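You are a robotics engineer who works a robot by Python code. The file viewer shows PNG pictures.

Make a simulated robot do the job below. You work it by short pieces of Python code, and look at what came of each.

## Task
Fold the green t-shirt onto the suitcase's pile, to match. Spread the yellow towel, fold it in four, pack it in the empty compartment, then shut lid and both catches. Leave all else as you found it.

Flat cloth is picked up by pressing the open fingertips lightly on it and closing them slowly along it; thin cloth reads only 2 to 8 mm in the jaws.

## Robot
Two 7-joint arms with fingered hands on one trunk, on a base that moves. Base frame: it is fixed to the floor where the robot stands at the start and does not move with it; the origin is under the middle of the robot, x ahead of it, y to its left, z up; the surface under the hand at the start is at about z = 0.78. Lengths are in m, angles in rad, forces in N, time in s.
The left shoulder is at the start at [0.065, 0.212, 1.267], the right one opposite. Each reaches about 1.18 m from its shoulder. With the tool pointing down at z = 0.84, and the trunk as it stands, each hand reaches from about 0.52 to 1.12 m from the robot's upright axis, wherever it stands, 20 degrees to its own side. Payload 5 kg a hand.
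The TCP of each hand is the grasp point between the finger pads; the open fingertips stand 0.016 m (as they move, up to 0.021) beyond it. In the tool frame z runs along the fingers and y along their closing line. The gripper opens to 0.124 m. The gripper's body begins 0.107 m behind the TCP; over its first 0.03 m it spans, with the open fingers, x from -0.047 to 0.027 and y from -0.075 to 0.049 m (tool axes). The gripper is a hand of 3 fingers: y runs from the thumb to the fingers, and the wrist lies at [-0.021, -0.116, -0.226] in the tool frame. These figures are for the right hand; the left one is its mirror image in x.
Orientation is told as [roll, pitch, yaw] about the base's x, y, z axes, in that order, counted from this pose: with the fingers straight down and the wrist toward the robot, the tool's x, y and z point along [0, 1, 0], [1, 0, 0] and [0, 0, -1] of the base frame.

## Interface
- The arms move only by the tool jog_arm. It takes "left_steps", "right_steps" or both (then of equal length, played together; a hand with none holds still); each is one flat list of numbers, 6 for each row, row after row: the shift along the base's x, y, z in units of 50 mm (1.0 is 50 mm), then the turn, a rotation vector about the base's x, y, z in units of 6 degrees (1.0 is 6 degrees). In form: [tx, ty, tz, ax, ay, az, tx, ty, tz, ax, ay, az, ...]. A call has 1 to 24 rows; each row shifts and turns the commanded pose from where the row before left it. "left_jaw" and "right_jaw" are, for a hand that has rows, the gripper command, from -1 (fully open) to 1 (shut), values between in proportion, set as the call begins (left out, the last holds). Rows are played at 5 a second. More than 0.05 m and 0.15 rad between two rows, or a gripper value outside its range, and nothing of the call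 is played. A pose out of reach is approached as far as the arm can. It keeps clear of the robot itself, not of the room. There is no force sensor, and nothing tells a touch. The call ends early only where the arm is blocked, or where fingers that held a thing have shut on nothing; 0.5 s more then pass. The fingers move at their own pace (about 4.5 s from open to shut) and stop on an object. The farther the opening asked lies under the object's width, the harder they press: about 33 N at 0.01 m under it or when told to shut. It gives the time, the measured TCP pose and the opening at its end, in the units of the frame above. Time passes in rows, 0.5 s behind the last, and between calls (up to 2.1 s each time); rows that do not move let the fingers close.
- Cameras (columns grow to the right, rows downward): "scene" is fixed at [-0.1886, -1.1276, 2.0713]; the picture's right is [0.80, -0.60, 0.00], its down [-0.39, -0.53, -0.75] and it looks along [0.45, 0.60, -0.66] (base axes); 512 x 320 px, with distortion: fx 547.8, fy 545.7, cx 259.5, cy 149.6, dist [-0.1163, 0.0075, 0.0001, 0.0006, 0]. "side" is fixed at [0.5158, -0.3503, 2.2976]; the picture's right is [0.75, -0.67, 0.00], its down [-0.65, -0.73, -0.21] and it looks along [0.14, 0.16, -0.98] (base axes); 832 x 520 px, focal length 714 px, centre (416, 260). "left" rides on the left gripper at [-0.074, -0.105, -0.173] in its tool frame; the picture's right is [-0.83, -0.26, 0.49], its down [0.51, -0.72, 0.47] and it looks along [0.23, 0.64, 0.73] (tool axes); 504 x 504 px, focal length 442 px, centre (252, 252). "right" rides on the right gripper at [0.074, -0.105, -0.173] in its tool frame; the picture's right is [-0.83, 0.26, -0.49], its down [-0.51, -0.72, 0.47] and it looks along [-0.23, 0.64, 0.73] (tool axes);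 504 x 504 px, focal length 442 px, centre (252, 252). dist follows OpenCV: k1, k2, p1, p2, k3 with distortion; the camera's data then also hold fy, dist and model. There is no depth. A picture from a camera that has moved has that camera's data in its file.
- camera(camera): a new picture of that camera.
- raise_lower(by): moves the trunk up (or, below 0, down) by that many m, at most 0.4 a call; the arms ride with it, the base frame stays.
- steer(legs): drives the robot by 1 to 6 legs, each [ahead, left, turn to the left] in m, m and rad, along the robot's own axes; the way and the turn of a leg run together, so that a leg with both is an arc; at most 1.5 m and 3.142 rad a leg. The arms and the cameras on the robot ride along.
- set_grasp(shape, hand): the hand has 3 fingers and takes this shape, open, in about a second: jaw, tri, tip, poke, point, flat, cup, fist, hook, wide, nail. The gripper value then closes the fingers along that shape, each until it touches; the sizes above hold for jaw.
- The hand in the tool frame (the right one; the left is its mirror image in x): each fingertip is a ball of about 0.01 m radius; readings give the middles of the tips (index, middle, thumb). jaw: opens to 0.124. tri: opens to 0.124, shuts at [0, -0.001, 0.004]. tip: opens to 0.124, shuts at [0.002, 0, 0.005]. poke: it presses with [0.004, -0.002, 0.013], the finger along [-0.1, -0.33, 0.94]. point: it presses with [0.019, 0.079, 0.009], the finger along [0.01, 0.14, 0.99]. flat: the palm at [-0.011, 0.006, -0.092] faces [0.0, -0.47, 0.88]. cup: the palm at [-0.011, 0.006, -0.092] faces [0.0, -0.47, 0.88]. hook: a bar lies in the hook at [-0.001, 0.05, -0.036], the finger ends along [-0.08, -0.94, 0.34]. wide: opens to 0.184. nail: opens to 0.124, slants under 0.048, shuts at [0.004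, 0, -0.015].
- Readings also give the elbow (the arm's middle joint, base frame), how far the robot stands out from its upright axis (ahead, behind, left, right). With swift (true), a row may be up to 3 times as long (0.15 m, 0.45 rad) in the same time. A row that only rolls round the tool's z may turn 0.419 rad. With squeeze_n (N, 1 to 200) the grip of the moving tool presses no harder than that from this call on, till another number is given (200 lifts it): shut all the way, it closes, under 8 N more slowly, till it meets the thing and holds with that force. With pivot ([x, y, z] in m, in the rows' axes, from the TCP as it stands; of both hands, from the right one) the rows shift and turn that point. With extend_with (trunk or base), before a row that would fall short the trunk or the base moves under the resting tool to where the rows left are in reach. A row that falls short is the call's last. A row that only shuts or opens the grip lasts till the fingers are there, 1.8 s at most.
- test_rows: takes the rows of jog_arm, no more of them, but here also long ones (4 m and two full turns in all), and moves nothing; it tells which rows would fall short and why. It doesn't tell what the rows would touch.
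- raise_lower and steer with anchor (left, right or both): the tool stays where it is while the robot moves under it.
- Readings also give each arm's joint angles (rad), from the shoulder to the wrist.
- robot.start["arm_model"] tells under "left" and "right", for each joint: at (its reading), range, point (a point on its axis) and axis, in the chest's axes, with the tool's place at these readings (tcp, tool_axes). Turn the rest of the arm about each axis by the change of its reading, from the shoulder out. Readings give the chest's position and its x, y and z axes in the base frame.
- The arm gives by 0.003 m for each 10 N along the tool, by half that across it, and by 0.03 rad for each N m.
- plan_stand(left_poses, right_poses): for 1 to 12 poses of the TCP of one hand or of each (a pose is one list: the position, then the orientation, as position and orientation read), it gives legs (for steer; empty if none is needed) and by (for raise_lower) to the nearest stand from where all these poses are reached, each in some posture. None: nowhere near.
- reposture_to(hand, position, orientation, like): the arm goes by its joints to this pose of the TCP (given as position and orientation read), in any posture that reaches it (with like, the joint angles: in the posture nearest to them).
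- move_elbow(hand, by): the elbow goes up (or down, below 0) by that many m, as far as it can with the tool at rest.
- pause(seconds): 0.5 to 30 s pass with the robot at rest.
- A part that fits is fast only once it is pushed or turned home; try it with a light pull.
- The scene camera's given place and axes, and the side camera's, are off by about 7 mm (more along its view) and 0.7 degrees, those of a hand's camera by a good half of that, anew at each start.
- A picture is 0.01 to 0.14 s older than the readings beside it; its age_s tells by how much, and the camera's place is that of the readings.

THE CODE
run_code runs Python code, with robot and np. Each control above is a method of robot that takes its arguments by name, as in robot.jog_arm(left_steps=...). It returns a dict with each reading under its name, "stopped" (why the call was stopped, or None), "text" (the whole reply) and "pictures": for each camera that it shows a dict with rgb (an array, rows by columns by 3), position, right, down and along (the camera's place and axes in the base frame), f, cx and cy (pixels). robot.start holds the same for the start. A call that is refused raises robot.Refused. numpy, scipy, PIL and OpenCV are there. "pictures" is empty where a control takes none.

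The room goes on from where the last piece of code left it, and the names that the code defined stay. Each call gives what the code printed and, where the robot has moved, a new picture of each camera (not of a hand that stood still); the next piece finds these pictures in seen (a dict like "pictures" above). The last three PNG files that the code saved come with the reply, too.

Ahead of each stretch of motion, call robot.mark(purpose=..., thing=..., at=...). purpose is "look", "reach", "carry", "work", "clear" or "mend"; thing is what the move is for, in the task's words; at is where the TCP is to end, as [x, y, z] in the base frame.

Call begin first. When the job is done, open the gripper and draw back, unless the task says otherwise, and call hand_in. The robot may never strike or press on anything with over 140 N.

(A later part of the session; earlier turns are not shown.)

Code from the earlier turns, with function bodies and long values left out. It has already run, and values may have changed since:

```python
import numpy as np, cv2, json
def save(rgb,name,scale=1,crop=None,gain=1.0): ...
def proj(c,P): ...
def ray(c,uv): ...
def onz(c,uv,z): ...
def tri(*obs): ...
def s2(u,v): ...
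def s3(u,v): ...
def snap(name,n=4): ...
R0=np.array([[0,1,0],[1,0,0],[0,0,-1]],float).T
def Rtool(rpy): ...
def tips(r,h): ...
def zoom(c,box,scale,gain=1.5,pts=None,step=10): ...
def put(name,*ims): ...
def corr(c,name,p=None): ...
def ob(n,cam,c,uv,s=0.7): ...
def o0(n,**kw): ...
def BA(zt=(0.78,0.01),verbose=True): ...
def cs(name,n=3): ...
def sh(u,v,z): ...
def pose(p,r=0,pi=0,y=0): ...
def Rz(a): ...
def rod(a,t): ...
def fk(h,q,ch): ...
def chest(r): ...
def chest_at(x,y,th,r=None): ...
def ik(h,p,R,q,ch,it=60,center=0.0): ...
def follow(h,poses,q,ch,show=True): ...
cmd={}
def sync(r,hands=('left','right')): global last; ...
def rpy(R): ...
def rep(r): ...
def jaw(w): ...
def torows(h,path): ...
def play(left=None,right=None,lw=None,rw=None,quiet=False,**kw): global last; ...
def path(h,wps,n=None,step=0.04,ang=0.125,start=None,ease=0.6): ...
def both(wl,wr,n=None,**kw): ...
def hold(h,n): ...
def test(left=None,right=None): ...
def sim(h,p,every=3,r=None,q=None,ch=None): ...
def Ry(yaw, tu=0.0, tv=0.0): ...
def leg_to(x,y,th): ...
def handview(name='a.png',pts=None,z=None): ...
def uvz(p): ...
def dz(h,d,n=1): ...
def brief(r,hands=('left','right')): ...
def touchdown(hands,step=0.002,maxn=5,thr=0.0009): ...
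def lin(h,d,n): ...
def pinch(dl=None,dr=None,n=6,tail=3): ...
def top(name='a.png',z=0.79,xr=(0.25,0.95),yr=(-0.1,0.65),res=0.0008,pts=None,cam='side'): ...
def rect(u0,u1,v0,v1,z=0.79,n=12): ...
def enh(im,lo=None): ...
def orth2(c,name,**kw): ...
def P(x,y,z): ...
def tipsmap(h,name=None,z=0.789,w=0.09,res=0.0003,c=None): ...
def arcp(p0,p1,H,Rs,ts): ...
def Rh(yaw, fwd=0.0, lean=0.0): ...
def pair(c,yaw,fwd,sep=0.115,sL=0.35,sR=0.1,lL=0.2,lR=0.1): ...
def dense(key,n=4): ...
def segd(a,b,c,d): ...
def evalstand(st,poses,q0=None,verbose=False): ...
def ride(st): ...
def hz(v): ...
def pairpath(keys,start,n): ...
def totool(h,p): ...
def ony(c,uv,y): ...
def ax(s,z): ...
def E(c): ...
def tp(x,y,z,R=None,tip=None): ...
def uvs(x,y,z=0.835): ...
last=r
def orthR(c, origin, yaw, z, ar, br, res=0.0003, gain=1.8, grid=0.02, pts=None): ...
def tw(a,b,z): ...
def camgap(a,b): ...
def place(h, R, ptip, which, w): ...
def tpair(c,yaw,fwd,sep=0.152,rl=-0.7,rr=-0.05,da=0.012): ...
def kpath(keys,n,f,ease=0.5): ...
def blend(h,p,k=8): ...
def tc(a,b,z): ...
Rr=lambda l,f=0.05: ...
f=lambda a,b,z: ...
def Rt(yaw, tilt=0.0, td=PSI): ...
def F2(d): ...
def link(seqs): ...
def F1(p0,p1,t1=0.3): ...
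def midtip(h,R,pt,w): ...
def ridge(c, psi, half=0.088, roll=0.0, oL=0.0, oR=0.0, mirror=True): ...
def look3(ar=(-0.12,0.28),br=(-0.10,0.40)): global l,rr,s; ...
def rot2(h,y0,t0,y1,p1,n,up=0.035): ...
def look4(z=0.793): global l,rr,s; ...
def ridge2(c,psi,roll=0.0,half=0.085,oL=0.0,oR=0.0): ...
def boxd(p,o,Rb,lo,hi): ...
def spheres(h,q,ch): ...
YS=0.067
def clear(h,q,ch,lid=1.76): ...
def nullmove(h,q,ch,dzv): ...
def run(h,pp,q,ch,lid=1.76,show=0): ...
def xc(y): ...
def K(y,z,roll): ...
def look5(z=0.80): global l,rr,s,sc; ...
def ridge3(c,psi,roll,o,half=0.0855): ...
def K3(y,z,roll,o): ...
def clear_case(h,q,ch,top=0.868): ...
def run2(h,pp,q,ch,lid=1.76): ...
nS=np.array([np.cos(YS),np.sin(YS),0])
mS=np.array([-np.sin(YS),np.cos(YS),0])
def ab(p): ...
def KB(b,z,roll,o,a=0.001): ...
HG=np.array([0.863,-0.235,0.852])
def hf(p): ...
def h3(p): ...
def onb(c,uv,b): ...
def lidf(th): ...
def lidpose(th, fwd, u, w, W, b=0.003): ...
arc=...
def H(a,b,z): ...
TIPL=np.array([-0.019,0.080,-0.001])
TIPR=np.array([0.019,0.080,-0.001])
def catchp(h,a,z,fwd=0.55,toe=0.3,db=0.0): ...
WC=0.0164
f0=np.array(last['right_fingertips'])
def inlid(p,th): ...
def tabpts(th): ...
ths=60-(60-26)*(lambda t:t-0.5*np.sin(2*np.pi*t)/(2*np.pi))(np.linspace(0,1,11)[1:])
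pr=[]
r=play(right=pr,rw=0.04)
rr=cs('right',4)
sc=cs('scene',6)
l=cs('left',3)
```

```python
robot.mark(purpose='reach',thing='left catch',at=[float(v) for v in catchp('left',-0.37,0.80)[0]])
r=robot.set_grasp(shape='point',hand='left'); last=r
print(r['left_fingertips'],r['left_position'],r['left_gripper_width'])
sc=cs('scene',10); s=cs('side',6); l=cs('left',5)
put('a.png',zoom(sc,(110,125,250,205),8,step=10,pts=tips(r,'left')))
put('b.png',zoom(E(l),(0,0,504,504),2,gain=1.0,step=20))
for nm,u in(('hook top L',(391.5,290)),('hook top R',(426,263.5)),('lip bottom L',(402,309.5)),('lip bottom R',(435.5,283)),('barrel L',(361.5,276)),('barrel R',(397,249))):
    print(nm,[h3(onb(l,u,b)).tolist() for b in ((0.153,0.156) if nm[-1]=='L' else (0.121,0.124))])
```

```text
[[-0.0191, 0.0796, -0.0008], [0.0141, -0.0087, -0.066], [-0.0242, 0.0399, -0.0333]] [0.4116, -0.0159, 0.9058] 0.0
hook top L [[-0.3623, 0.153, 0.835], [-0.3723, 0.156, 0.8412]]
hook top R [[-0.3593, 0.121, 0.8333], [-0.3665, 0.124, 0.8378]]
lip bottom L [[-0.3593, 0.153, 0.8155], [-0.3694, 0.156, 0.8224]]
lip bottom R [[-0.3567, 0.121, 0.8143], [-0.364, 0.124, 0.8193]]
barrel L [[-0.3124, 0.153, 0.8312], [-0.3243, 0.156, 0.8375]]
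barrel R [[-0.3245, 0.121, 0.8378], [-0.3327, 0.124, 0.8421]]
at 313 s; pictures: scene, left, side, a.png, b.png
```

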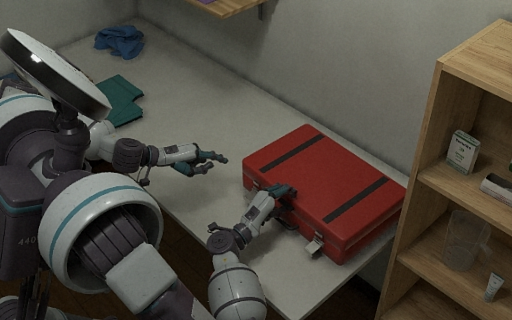

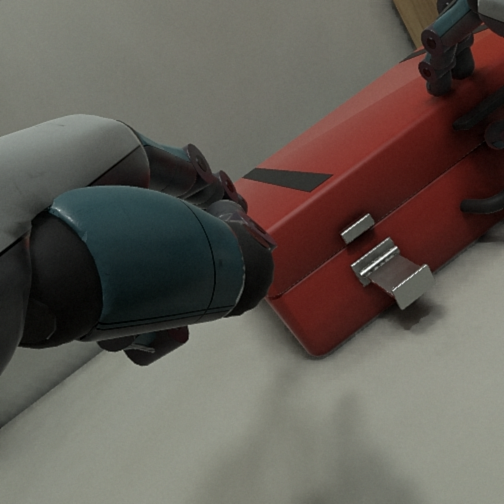

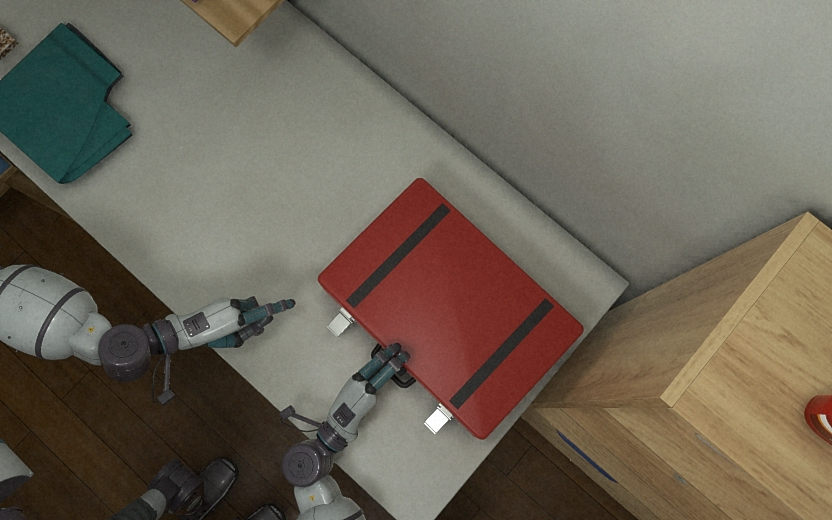

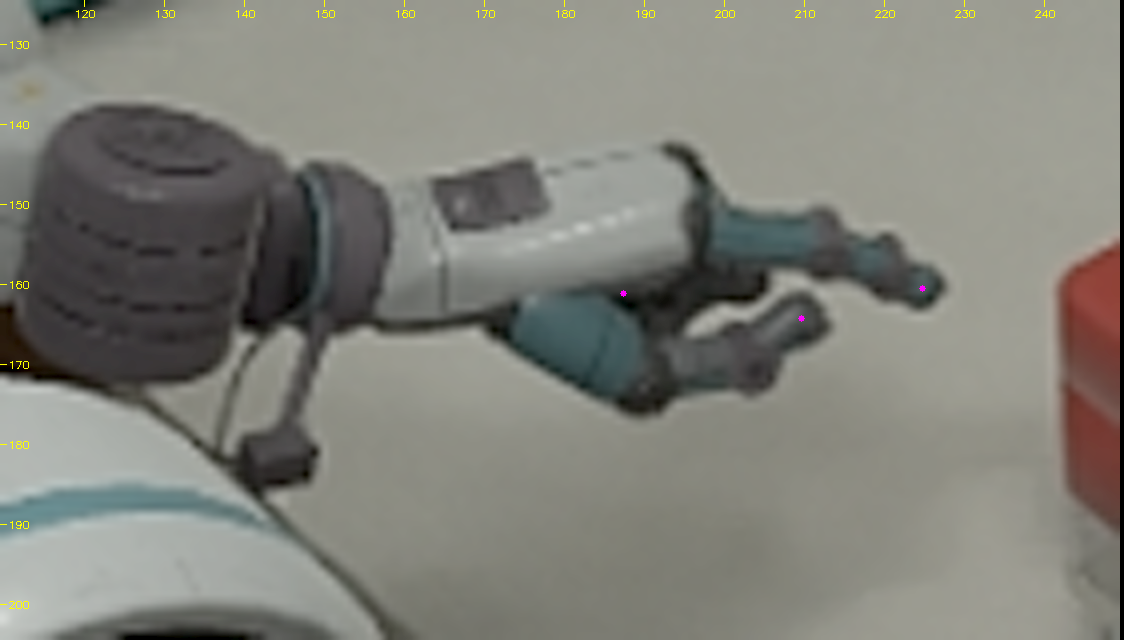

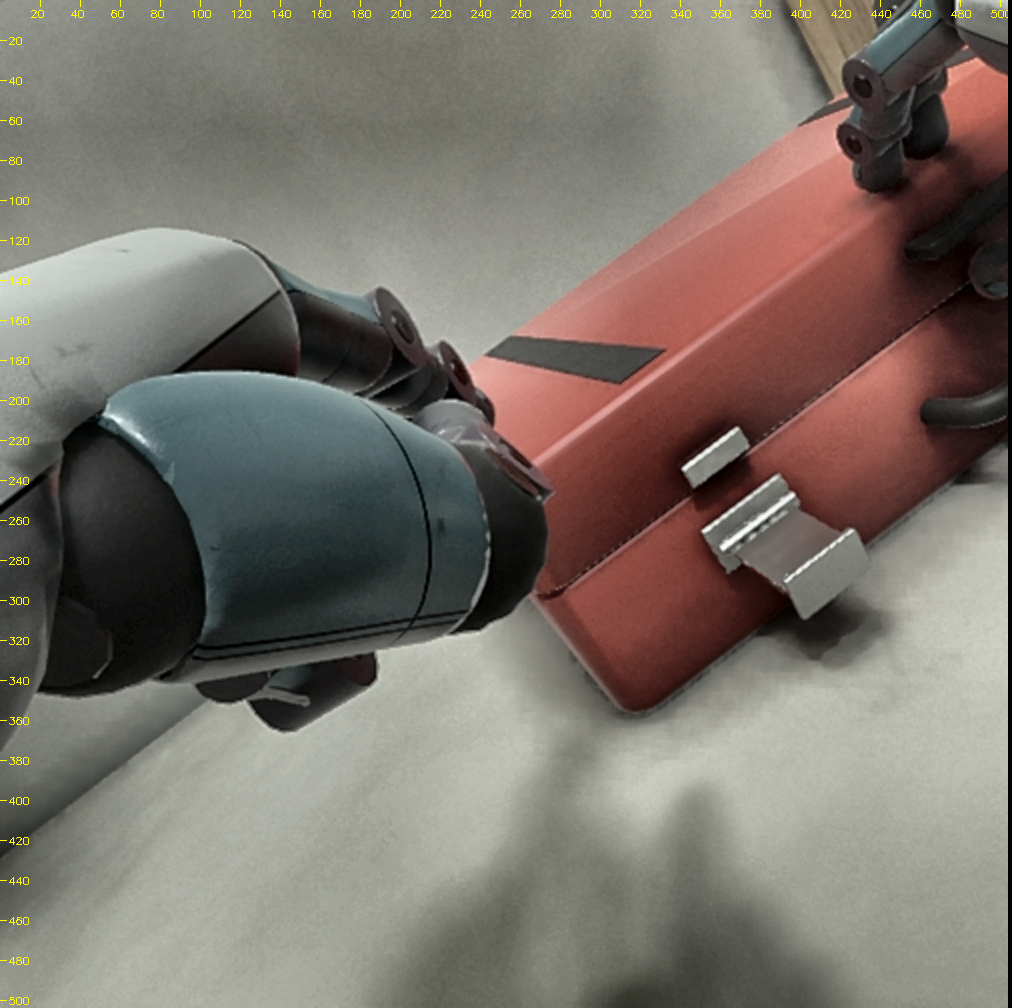

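```python
Rl=Rtool(r['left_orientation']); pl_=np.array(r['left_position'])
J_={}
for nm,a,b in(('thumb mid',(189.5,173),(250,277)),('thumb distal',(203.5,170.5),(250,226)),('index pip',(212.3,154.5),(190,163)),('index dip',(220.5,158),(220,187)),('middle dip',(201,159.5),(160,338))):
    p,e=tri((sc,a),(l,b)); J_[nm]=(p-pl_)@Rl; print(nm,np.round(J_[nm],4),np.round(e,4))
for nm,obs in(('hook top L',[(l,(391.5,290)),(s,(326.3,325.8))]),('hook top R',[(l,(426,263.5)),(s,(336.8,335.6))]),('barrel L',[(l,(361.5,276)),(s,(339.7,310.4))]),('barrel R',[(l,(397,249)),(s,(351.3,322))]),('plate top L',[(l,(351,265.5)),(s,(340.5,306.8))]),('plate top R',[(l,(389,236.5)),(s,(354,319.7))])):
    p,e=tri(*obs); print(nm,h3(p),np.round(e,4))
def ona(c,uv,a): o,d=ray(c,uv); return o+d*(a-(o-HG)@nS)/(d@nS)
print('lip',h3(ona(l,(402,309.5),-0.3545)),h3(ona(l,(435.5,283),-0.3545)))
print('keeper',[h3(ona(l,u,-0.311)) for u in((341,234),(368,213.5),(348,243),(374.5,223))],'seam',h3(ona(l,(335,256),-0.305)),'foot',h3(ona(l,(360,329),-0.305)))
SP=[(J_['thumb mid'],0.016),(J_['thumb distal'],0.012),(np.array([-0.0242,0.0399,-0.0333]),0.011),(np.array([0.0141,-0.0087,-0.066]),0.011),(J_['middle dip'],0.011),(np.array([-0.074,-0.105,-0.173]),0.02),(np.array([0.021,-0.116,-0.226]),0.055),(np.array([-0.01,-0.045,-0.12]),0.025)]
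for fwd in(0.4,0.5,0.6,0.7,0.8):
    for rl in(0,0.4,0.8,1.2):
        R=Rh(YS,fwd)@Rz(rl)@R0
        print(fwd,rl,np.round([0.799+(R@(p-TIPL))[2]-rad-0.785 for p,rad in SP],3),'finger dir',np.round(R@[0,0.14,0.99],2))
```

```text
thumb mid [-0.0354 -0.0197 -0.0664] [0.0011 0.0011]
thumb distal [-0.0379  0.0174 -0.0446] [0.0021 0.0021]
index pip [-0.0215  0.0671 -0.0544] [0.001 0.001]
index dip [-0.0219  0.077  -0.0234] [0. 0.]
middle dip [ 0.0378  0.0175 -0.014 ] [0.0006 0.0006]
hook top L [-0.3557  0.1521  0.8314] [0.0011 0.0011]
hook top R [-0.3553  0.1215  0.8317] [0.002 0.002]
barrel L [-0.3142  0.1547  0.8326] [0.0012 0.0012]
barrel R [-0.315   0.1197  0.8335] [0.0021 0.0021]
plate top L [-0.3083  0.1565  0.8428] [0.0018 0.0018]
plate top R [-0.3081  0.1176  0.8431] [0.0021 0.0021]
lip [-0.3545  0.1516  0.8123] [-0.3545  0.1201  0.8128]
keeper [array([-0.311 ,  0.1486,  0.8703]), array([-0.311 ,  0.1217,  0.8706]), array([-0.311 ,  0.1477,  0.8607]), array([-0.311 ,  0.1211,  0.8608])] seam [-0.305   0.1607  0.8558] foot [-0.305   0.1765  0.7885]
0.4 0 [ 0.019  0.018  0.017  0.028 -0.009  0.08   0.09   0.05 ] finger dir [ 0.51  0.03 -0.86]
0.4 0.4 [ 0.025  0.023  0.019  0.026 -0.016  0.094  0.09   0.052] finger dir [ 0.5   0.09 -0.86]
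0.4 0.8 [ 0.036  0.03   0.023  0.03  -0.018  0.118  0.102  0.062] finger dir [ 0.47  0.13 -0.87]
0.4 1.2 [ 0.05   0.04   0.029  0.038 -0.014  0.146  0.124  0.078] finger dir [ 0.42  0.16 -0.89]
0.5 0 [ 0.008  0.01   0.012  0.018 -0.016  0.056  0.062  0.034] finger dir [ 0.6   0.04 -0.8 ]
0.5 0.4 [ 0.014  0.016  0.015  0.015 -0.024  0.074  0.062  0.037] finger dir [ 0.58  0.09 -0.81]
0.5 0.8 [ 0.028  0.026  0.02   0.019 -0.026  0.102  0.077  0.049] finger dir [ 0.55  0.14 -0.82]
0.5 1.2 [ 0.045  0.038  0.027  0.03  -0.022  0.137  0.105  0.068] finger dir [ 0.51  0.16 -0.84]
0.6 0 [-0.004  0.003  0.007  0.007 -0.022  0.031  0.034  0.017] finger dir [ 0.67  0.05 -0.74]
0.6 0.4 [ 0.004  0.01   0.01   0.003 -0.031  0.052  0.034  0.02 ] finger dir [ 0.66  0.1  -0.74]
0.6 0.8 [ 0.019  0.021  0.016  0.008 -0.034  0.085  0.051  0.034] finger dir [ 0.63  0.14 -0.76]
0.6 1.2 [ 0.04   0.035  0.024  0.021 -0.029  0.127  0.084  0.057] finger dir [ 0.59  0.17 -0.79]
0.7 0 [-0.016 -0.005  0.002 -0.004 -0.027  0.006  0.005 -0.001] finger dir [ 0.74  0.05 -0.67]
0.7 0.4 [-0.007  0.003  0.005 -0.008 -0.038  0.03   0.005  0.004] finger dir [ 0.73  0.1  -0.67]
0.7 0.8 [ 0.011  0.016  0.012 -0.002 -0.041  0.068  0.025  0.02 ] finger dir [ 0.7   0.15 -0.69]
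0.7 1.2 [ 0.035  0.032  0.021  0.012 -0.036  0.115  0.061  0.045] finger dir [ 0.67  0.18 -0.72]
0.8 0 [-0.028 -0.013 -0.003 -0.015 -0.033 -0.019 -0.025 -0.018] finger dir [ 0.81  0.05 -0.59]
0.8 0.4 [-0.018 -0.004  0.    -0.02  -0.045  0.007 -0.025 -0.013] finger dir [ 0.79  0.11 -0.6 ]
0.8 0.8 [ 0.002  0.011  0.008 -0.013 -0.048  0.05  -0.003  0.005] finger dir [ 0.77  0.15 -0.62]
0.8 1.2 [ 0.029  0.029  0.019  0.003 -0.042  0.103  0.038  0.033] finger dir [ 0.74  0.18 -0.65]
at 313 s; pictures: none, as the robot has not moved
```

```python
SP[4]=(np.array([0.014,-0.004,-0.048]),0.011)
def Rcatch(h,fwd,rl,toe):
    sg=1 if h=='left' else -1
    return Rh(YS-sg*toe,fwd)@Rz(sg*rl)@R0
for fwd,rl in((0.48,0),(0.55,0.8),(0.6,1.0),(0.65,1.2),(0.7,1.35)):
    R=Rcatch('left',fwd,rl,0.25); d=R@[0,0.14,0.99]
    print(fwd,rl,np.round([0.802+(R@(p-TIPL))[2]-rad-0.7875 for p,rad in SP],3),'incl',np.round(np.degrees(np.arctan2(d@nS,-d[2]))),np.round(d@mS,2))
CH=np.array([-0.3145,0.8325]); RE=0.0465
def scoop(h,beta,R,s_=0.006,push=0.0,db=0.0,da=0.0,dz_=0.0):
    sg=1 if h=='left' else -1; f=R@np.array([0,0.14,0.99]); d=-np.array([f@nS,f[2]]); d/=np.linalg.norm(d); nd=np.array([d[1],-d[0]])
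    B=CH+RE*np.array([-np.sin(beta),np.cos(beta)])-s_*d-(0.0095-push)*nd
    return H(B[0]+da,(0.137 if h=='left' else -0.139)+db,B[1]+dz_)-R@(TIPL if h=='left' else TIPR),R
for fwd,rl in((0.48,0),(0.6,1.0),(0.68,1.3)):
    R=Rcatch('left',fwd,rl,0.25)
    pp=path('left',[scoop('left',np.radians(115.5),R,push=-0.012)])+[scoop('left',np.radians(b),R) for b in np.linspace(115,12,8)]
    print(fwd,rl,len(pp),run('left',pp,np.array(last['left_joint angles']),chest(last),lid=3.0),camgap(pp,[cmd['right']]*len(pp)).min(),h3(pp[-8][0]+R@TIPL),h3(pp[-1][0]+R@TIPL))
```

```text
0.48 0 [0.01  0.012 0.014 0.02  0.006 0.062 0.069 0.037] incl 35.0 -0.14
0.55 0.8 [0.024 0.024 0.018 0.014 0.001 0.094 0.065 0.042] incl 37.0 -0.05
0.6 1.0 [0.03  0.028 0.02  0.014 0.001 0.106 0.066 0.045] incl 39.0 -0.04
0.65 1.2 [0.038 0.034 0.023 0.017 0.004 0.122 0.073 0.052] incl 41.0 -0.03
0.7 1.35 [0.045 0.039 0.026 0.02  0.007 0.135 0.079 0.057] incl 42.0 -0.03
0.48 0 13 (array([ 1.0134,  0.8986, -1.2825,  2.3099, -0.2721, -1.098 ,  1.3212]), array([0.447, 0.398, 0.514, 0.044]), np.float64(0.04), np.float64(0.0002)) 0.055 [-0.361   0.137   0.8025] [-0.3286  0.137   0.8676]
0.6 1.0 18 (array([ 0.7732,  0.3743, -1.0998,  2.1701, -0.6072, -1.7825,  1.8265]), array([0.44 , 0.408, 0.439, 0.037]), np.float64(0.03), np.float64(0.0038)) -0.043 [-0.3602  0.137   0.8022] [-0.3277  0.137   0.8673]
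0.68 1.3 21 (array([ 0.7442,  0.2371, -1.032 ,  2.0949, -0.6671, -1.8749,  2.0121]), array([0.437, 0.405, 0.403, 0.037]), np.float64(0.03), np.float64(0.0045)) -0.056 [-0.3597  0.137   0.802 ] [-0.3273  0.137   0.8672]
at 313 s; pictures: none, as the robot has not moved
```

```python
RcL=Rcatch('left',0.48,0,0.25)
b0_=np.radians(115.5)
p1=scoop('left',b0_,RcL,da=-0.03,dz_=0.03); p2=scoop('left',b0_,RcL,da=-0.008,dz_=0.001)
pl=path('left',[p1,p2],9); pr=dz('right',-0.003,9)
print(camgap(pl,pr).min()); test(pl,pr)
r=play(pl,pr); brief(r); print(h3(tips(r,'left')[0]),r['right_fingertips'])
sc=cs('scene',10); s=cs('side',6); l=cs('left',5)
put('a.png',zoom(sc,(205,155,285,225),11,step=10,pts=tips(r,'left')[:1]),zoom(s,(295,285,375,365),10,step=10,pts=tips(r,'left')[:1]))
put('b.png',zoom(E(l),(150,100,380,330),4,gain=1.0,step=20))
```

```text
0.049
every row is in reach
left fingertips at the last pose, as now bent (base frame): [[0.485, -0.123, 0.803], [0.384, -0.071, 0.821], [0.435, -0.119, 0.813]]
right fingertips at the last pose, as now bent (base frame): [[0.567, -0.243, 0.908], [0.568, -0.267, 0.908], [0.54, -0.254, 0.853]]
t 314.9 stopped None base [-0.1099, -0.2099, 0.094] chest z 1.2749
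  left [0.4187, -0.0918, 0.7657] [0.004, -0.48, -0.19] w 0.119 d [-0.0012 -0.0003  0.0004] tipz [0.8015 0.8223 0.8109] elb [0.05 0.37 0.98] q [ 0.89  0.9  -1.33  2.26 -0.46 -1.06  1.4 ]
  right [0.5496, -0.2534, 0.8868] [0.009, -1.131, 0.055] w 0.0392 d [-0.0005 -0.0004  0.0038] tipz [0.9119 0.9112 0.857 ] elb [ 0.11 -0.69  0.9 ] q [ 0.68  0.71 -1.01  2.1  -1.22 -1.12  1.66]
l cmdz 0.7653 d [-1.2 -0.3  0.4] ori [ 3. -1. -5.] tips [ -0.3 -68.7 -32. ] | r cmdz 0.8830 d [-0.5 -0.4  3.8] ori [  5. -11.  -4.] tips [6.  5.6 4. ]
[-0.3726  0.1369  0.8015] [[0.0086, 0.0305, 0.006], [-0.0162, 0.0297, 0.0056], [0.0002, -0.031, 0.004]]
at 315 s; pictures: scene, left, side, a.png, b.png
```

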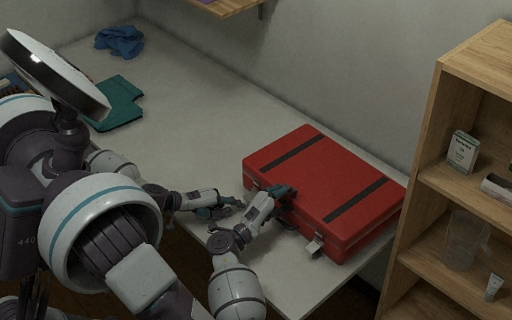

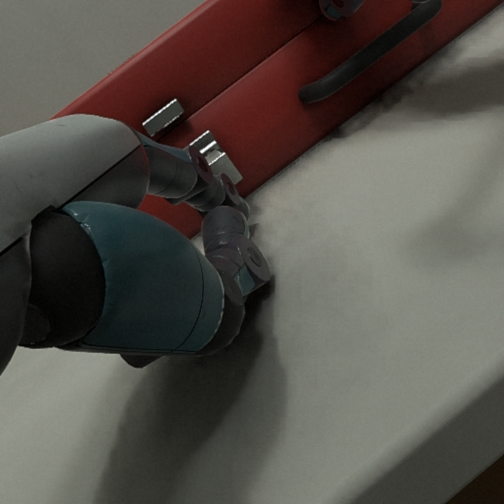

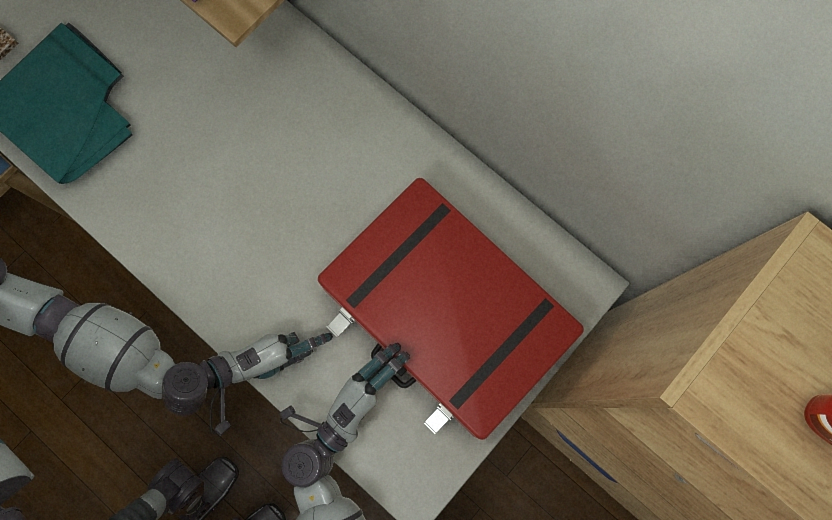

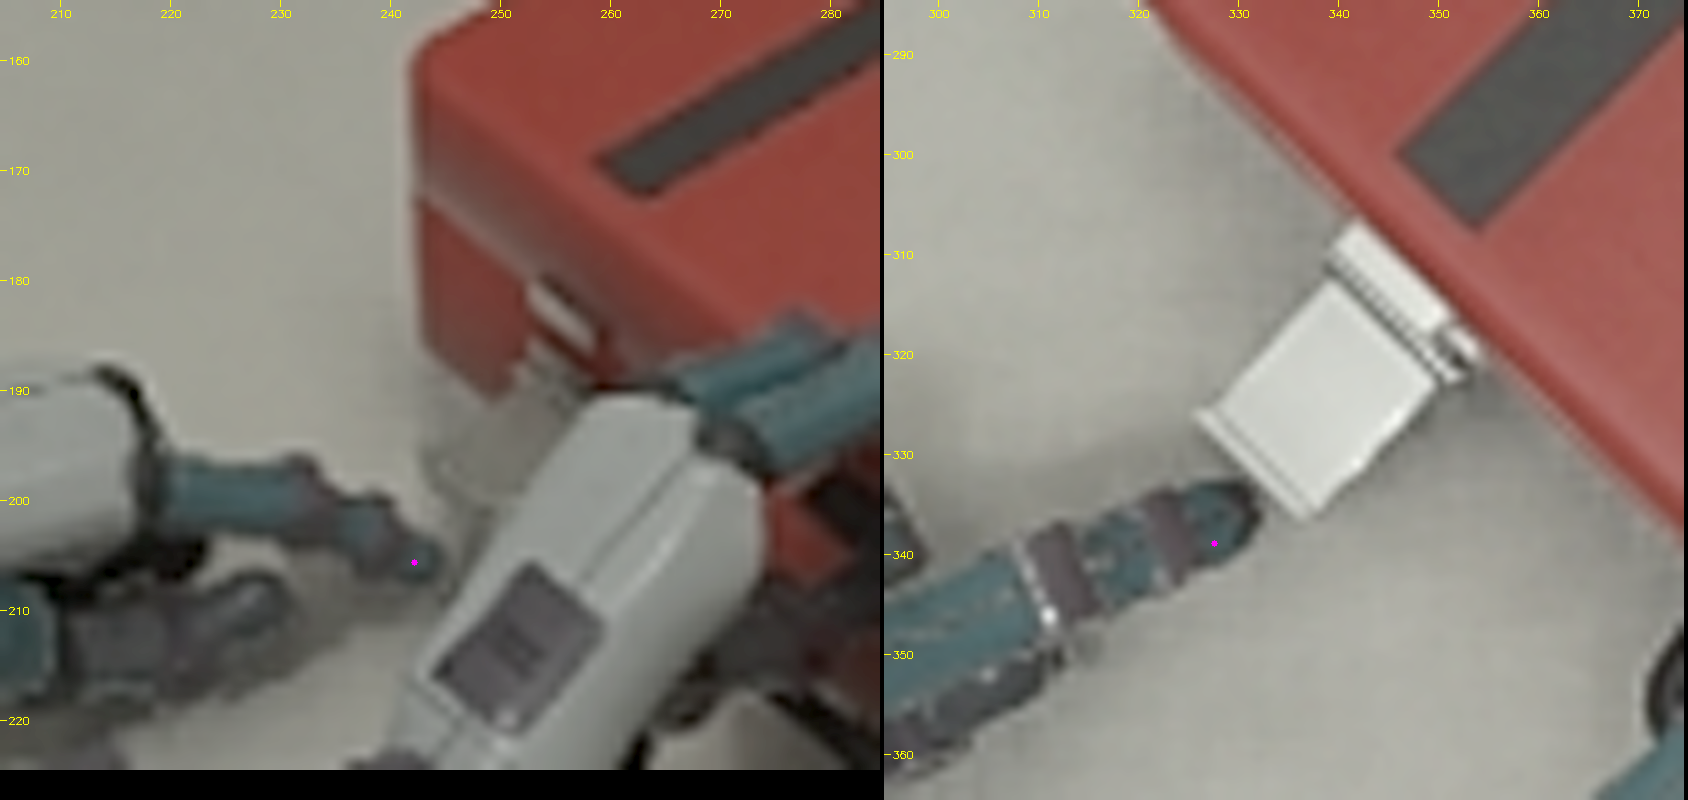

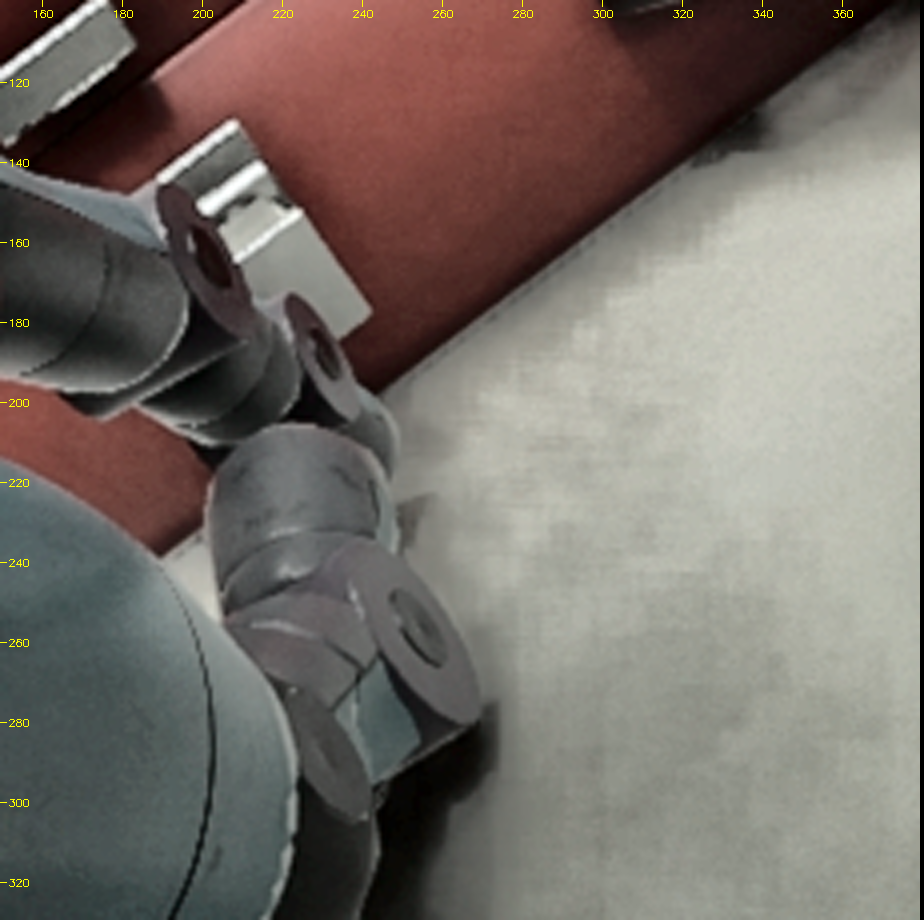

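```python
print(r['left_fingertips'])
print('lip',h3(ona(l,(242,177.5),-0.356)),'hook',h3(ona(l,(225,152),-0.3575)),'barrel',h3(ona(l,(216,144),-0.315)),'foot',h3(ona(l,(280,171),-0.305)))
TIPL=np.array(r['left_fingertips'][0]); TIPR=TIPL*[-1,1,1]
DA=-0.0015
pl=[scoop('left',b0_,RcL,push=-0.003,da=DA),scoop('left',np.radians(113),RcL,push=0.001,da=DA)]+[scoop('left',np.radians(b),RcL,s_=0.007,push=0.002,da=DA) for b in (106,98,89,80,72)]
print([h3(p+R@TIPL).tolist() for p,R in pl])
robot.mark(purpose='work',thing='left catch',at=[float(v) for v in scoop('left',np.radians(12),RcL)[0]])
r=play(pl); brief(r); print(h3(tips(r,'left')[0]),r['left_fingertips'])
def look6():
    global sc,s,l
    sc=cs('scene',10); s=cs('side',6); l=cs('left',5)
    put('a.png',zoom(sc,(205,155,285,225),11,step=10,pts=tips(last,'left')[:1]),zoom(s,(295,285,375,365),10,step=10,pts=tips(last,'left')[:1]))
    put('b.png',zoom(E(l),(150,120,380,350),4,gain=1.0,step=20))
look6()
```

```text
[[-0.019, 0.077, -0.0003], [0.0137, -0.0094, -0.0687], [-0.023, 0.0367, -0.032]]
lip [-0.356   0.1216  0.8129] hook [-0.3575  0.1212  0.8314] barrel [-0.315   0.1193  0.833 ] foot [-0.305   0.0916  0.7889]
[[-0.3648, 0.137, 0.8004], [-0.3624, 0.137, 0.8046], [-0.3629, 0.137, 0.8097], [-0.3642, 0.137, 0.816], [-0.3647, 0.137, 0.8233], [-0.364, 0.137, 0.8306], [-0.3624, 0.137, 0.8368]]
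t 316.8 stopped None base [-0.1099, -0.2099, 0.094] chest z 1.275
  left [0.425, -0.0917, 0.8019] [0.003, -0.483, -0.196] w 0.119 d [-0.0037 -0.0002  0.0009] tipz [0.8339 0.8584 0.8472] elb [0.06 0.38 0.99] q [ 0.94  0.91 -1.31  2.32 -0.39 -1.09  1.36]
  right [0.55, -0.253, 0.8868] [0.005, -1.131, 0.058] w 0.0395 d [-0.0001 -0.      0.0038] tipz [0.9118 0.9113 0.857 ] elb [ 0.11 -0.69  0.9 ] q [ 0.68  0.71 -1.01  2.1  -1.22 -1.12  1.66]
l cmdz 0.8010 d [-3.7 -0.2  0.9] ori [  2.  -3. -12.] tips [  2.5 -68.7 -32. ] | r cmdz 0.8830 d [-0.1 -0.   3.8] ori [  3. -11.  -4.] tips [5.2 5.6 4. ]
[-0.3678  0.1376  0.8339] [[-0.018, 0.0738, 0.0025], [0.0137, -0.0094, -0.0687], [-0.023, 0.0367, -0.032]]
at 318 s; pictures: scene, left, side, a.png, b.png
```

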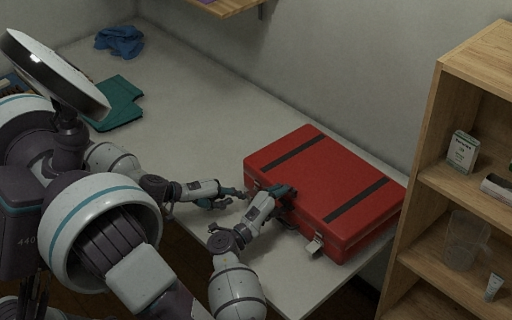

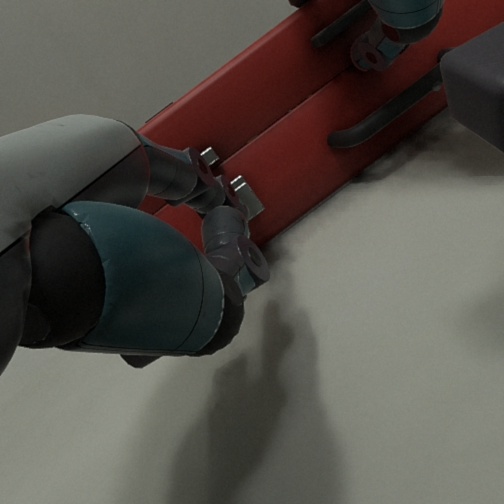

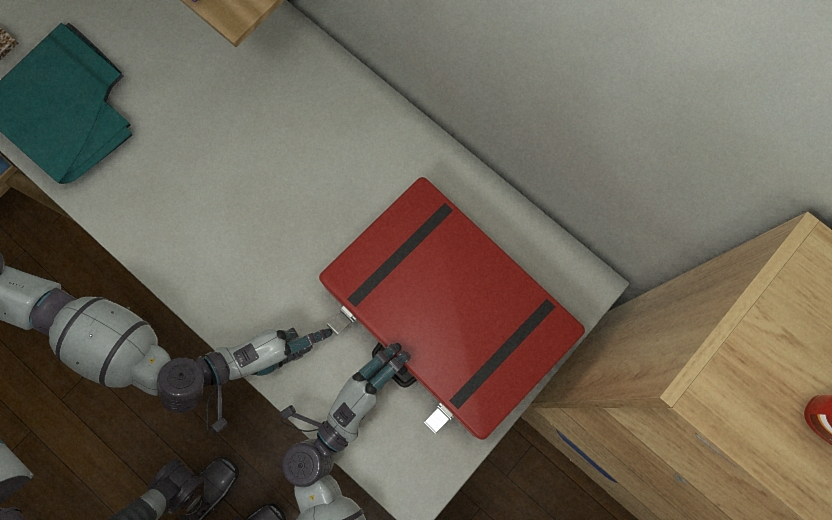

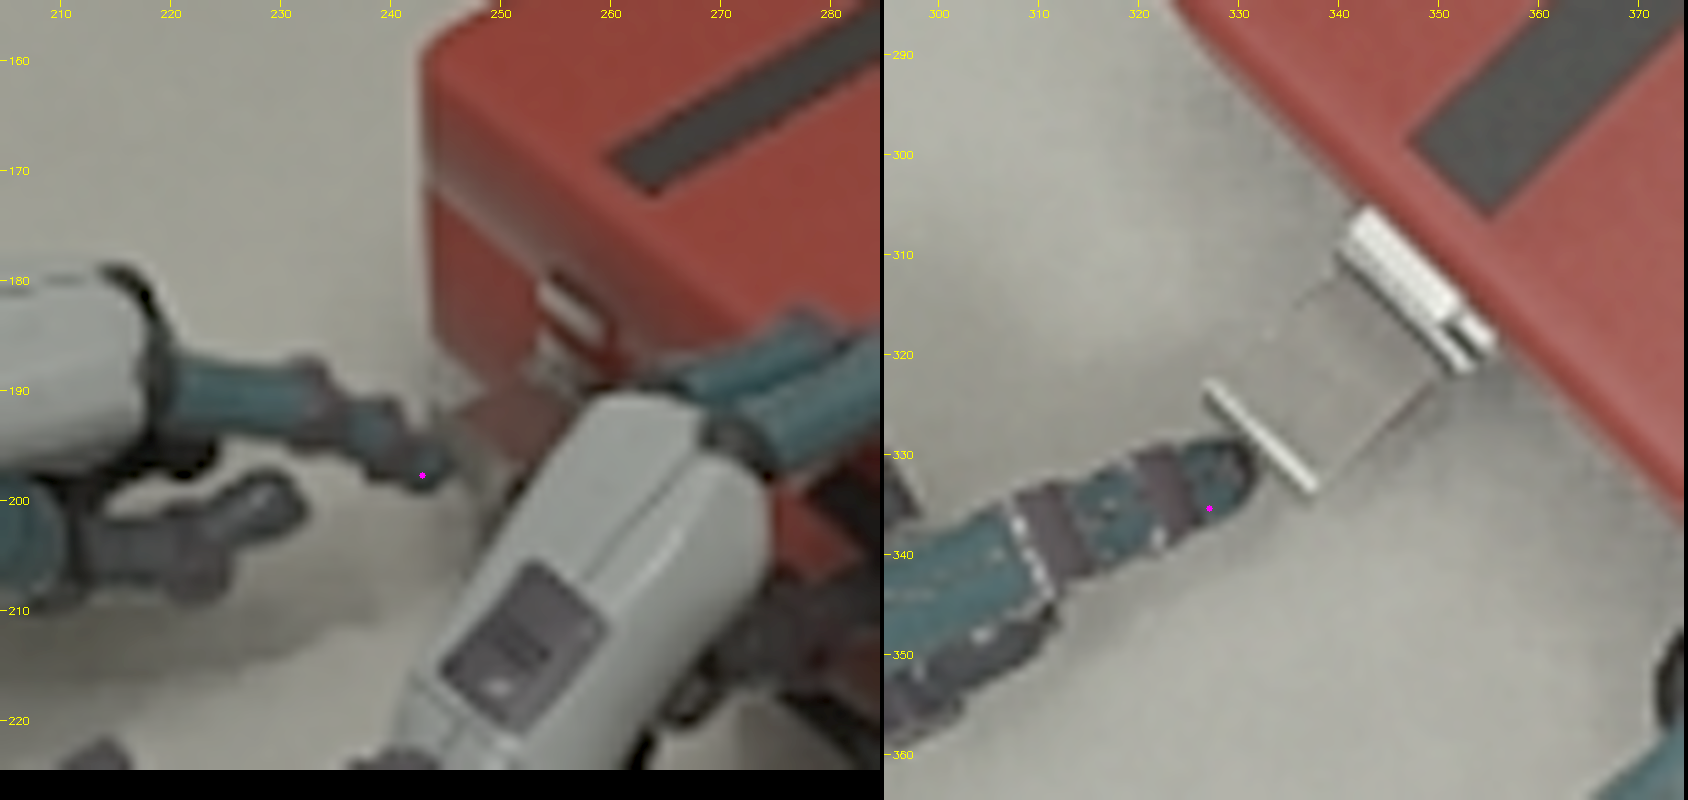

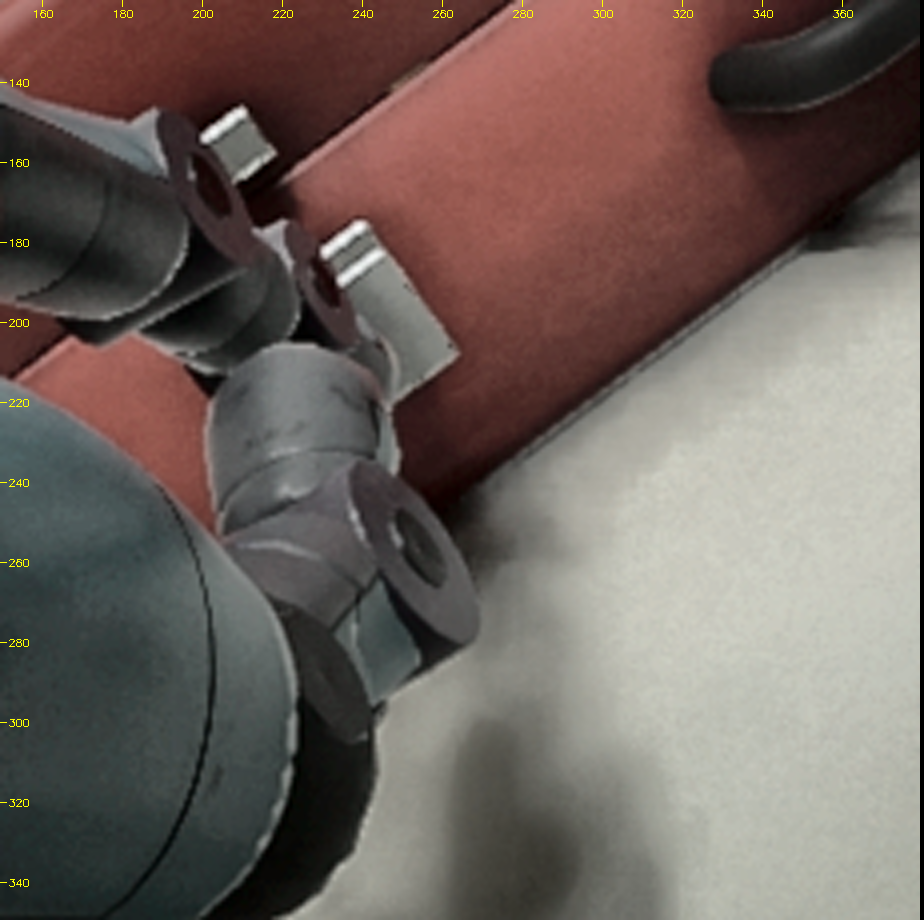

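```python
print('lip',h3(ona(l,(264,207.5),-0.3565)),'hook',h3(ona(l,(246,183),-0.3555)),'plate top',h3(ona(l,(240,175),-0.305)),'keeper',h3(ona(l,(210,146.5),-0.308)),h3(ona(l,(218,157.5),-0.308)),'foot',h3(ona(l,(310,210),-0.302)))
print('hook top by side cam',h3(onz(s,(332,328),0.845)),'barrel',h3(onz(s,(347,316),0.833)))
for u in((319,277),(322,274.5)): pass
put('a.png',orthR(s,HG-0.16*nS,YS,0.89,(-0.22,0.2),(-0.28,0.28),res=0.0006,grid=0.05))
put('b.png',zoom(cs('scene',20),(232,172,266,206),26,gain=1.2,step=5,pts=tips(last,'left')[:1]))
```

```text
lip [-0.3565  0.1218  0.8288] hook [-0.3555  0.1222  0.8473] plate top [-0.305   0.1177  0.8432] keeper [-0.308   0.1235  0.8716] [-0.308   0.1234  0.8625] foot [-0.302   0.0893  0.7894]
hook top by side cam [-0.3504  0.1394  0.845 ] barrel [-0.3115  0.1368  0.833 ]
at 318 s; pictures: a.png, b.png
```

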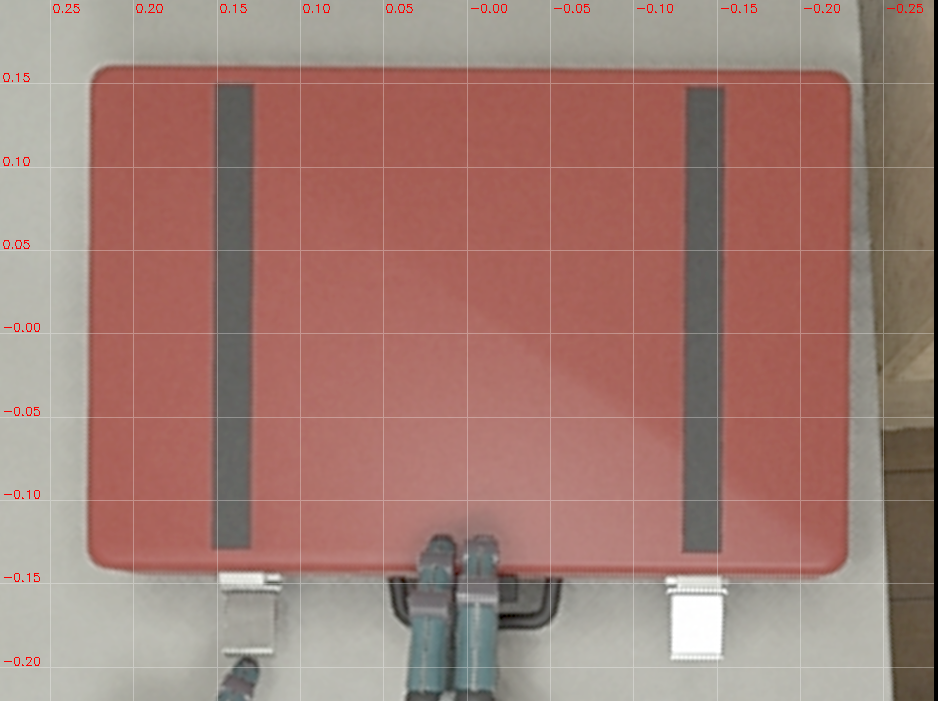

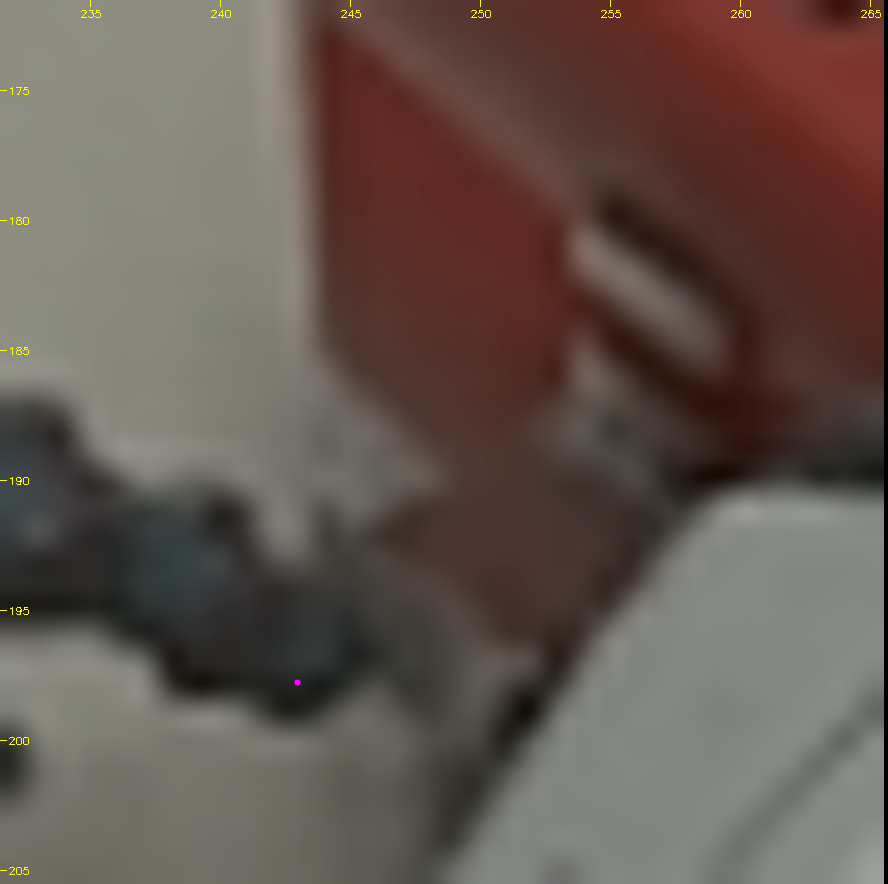

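```python
CH=np.array([-0.3145,0.833]); RE=0.0445
def tipat(h,a,z,R,db=0.0): return H(a,(0.137 if h=='left' else -0.139)+db,z)-R@(TIPL if h=='left' else TIPR),R
pl=[tipat('left',-0.372,0.834,RcL,-0.002),tipat('left',-0.373,0.822,RcL,-0.002),tipat('left',-0.367,0.813,RcL,-0.002),tipat('left',-0.359,0.811,RcL,-0.002)]
robot.mark(purpose='mend',thing='left catch',at=[float(v) for v in pl[-1][0]])
r=play(pl,dz('right',-0.002,4)); brief(r); print(h3(tips(r,'left')[0]),r['left_fingertips']); look6()
```

```text
t 318.7 stopped None base [-0.1098, -0.2099, 0.094] chest z 1.2755
  left [0.4313, -0.0933, 0.7757] [-0.002, -0.476, -0.182] w 0.119 d [-0.0009 -0.      0.0005] tipz [0.811  0.8324 0.821 ] elb [0.06 0.37 0.98] q [ 0.92  0.89 -1.32  2.26 -0.42 -1.06  1.39]
  right [0.5499, -0.2533, 0.8867] [0.011, -1.133, 0.054] w 0.0388 d [-0.0002 -0.0003  0.0057] tipz [0.9118 0.9115 0.8569] elb [ 0.11 -0.69  0.9 ] q [ 0.68  0.71 -1.01  2.09 -1.22 -1.12  1.66]
l cmdz 0.7752 d [-0.9 -0.   0.5] ori [-1.  4.  0.] tips [  0.2 -68.7 -32. ] | r cmdz 0.8810 d [-0.2 -0.3  5.7] ori [  6. -13.  -3.] tips [4.6 5.7 4. ]
[-0.3591  0.1357  0.811 ] [[-0.0182, 0.0773, 0.0002], [0.0137, -0.0094, -0.0687], [-0.023, 0.0367, -0.032]]
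at 319 s; pictures: scene, left, side, a.png, b.png
```

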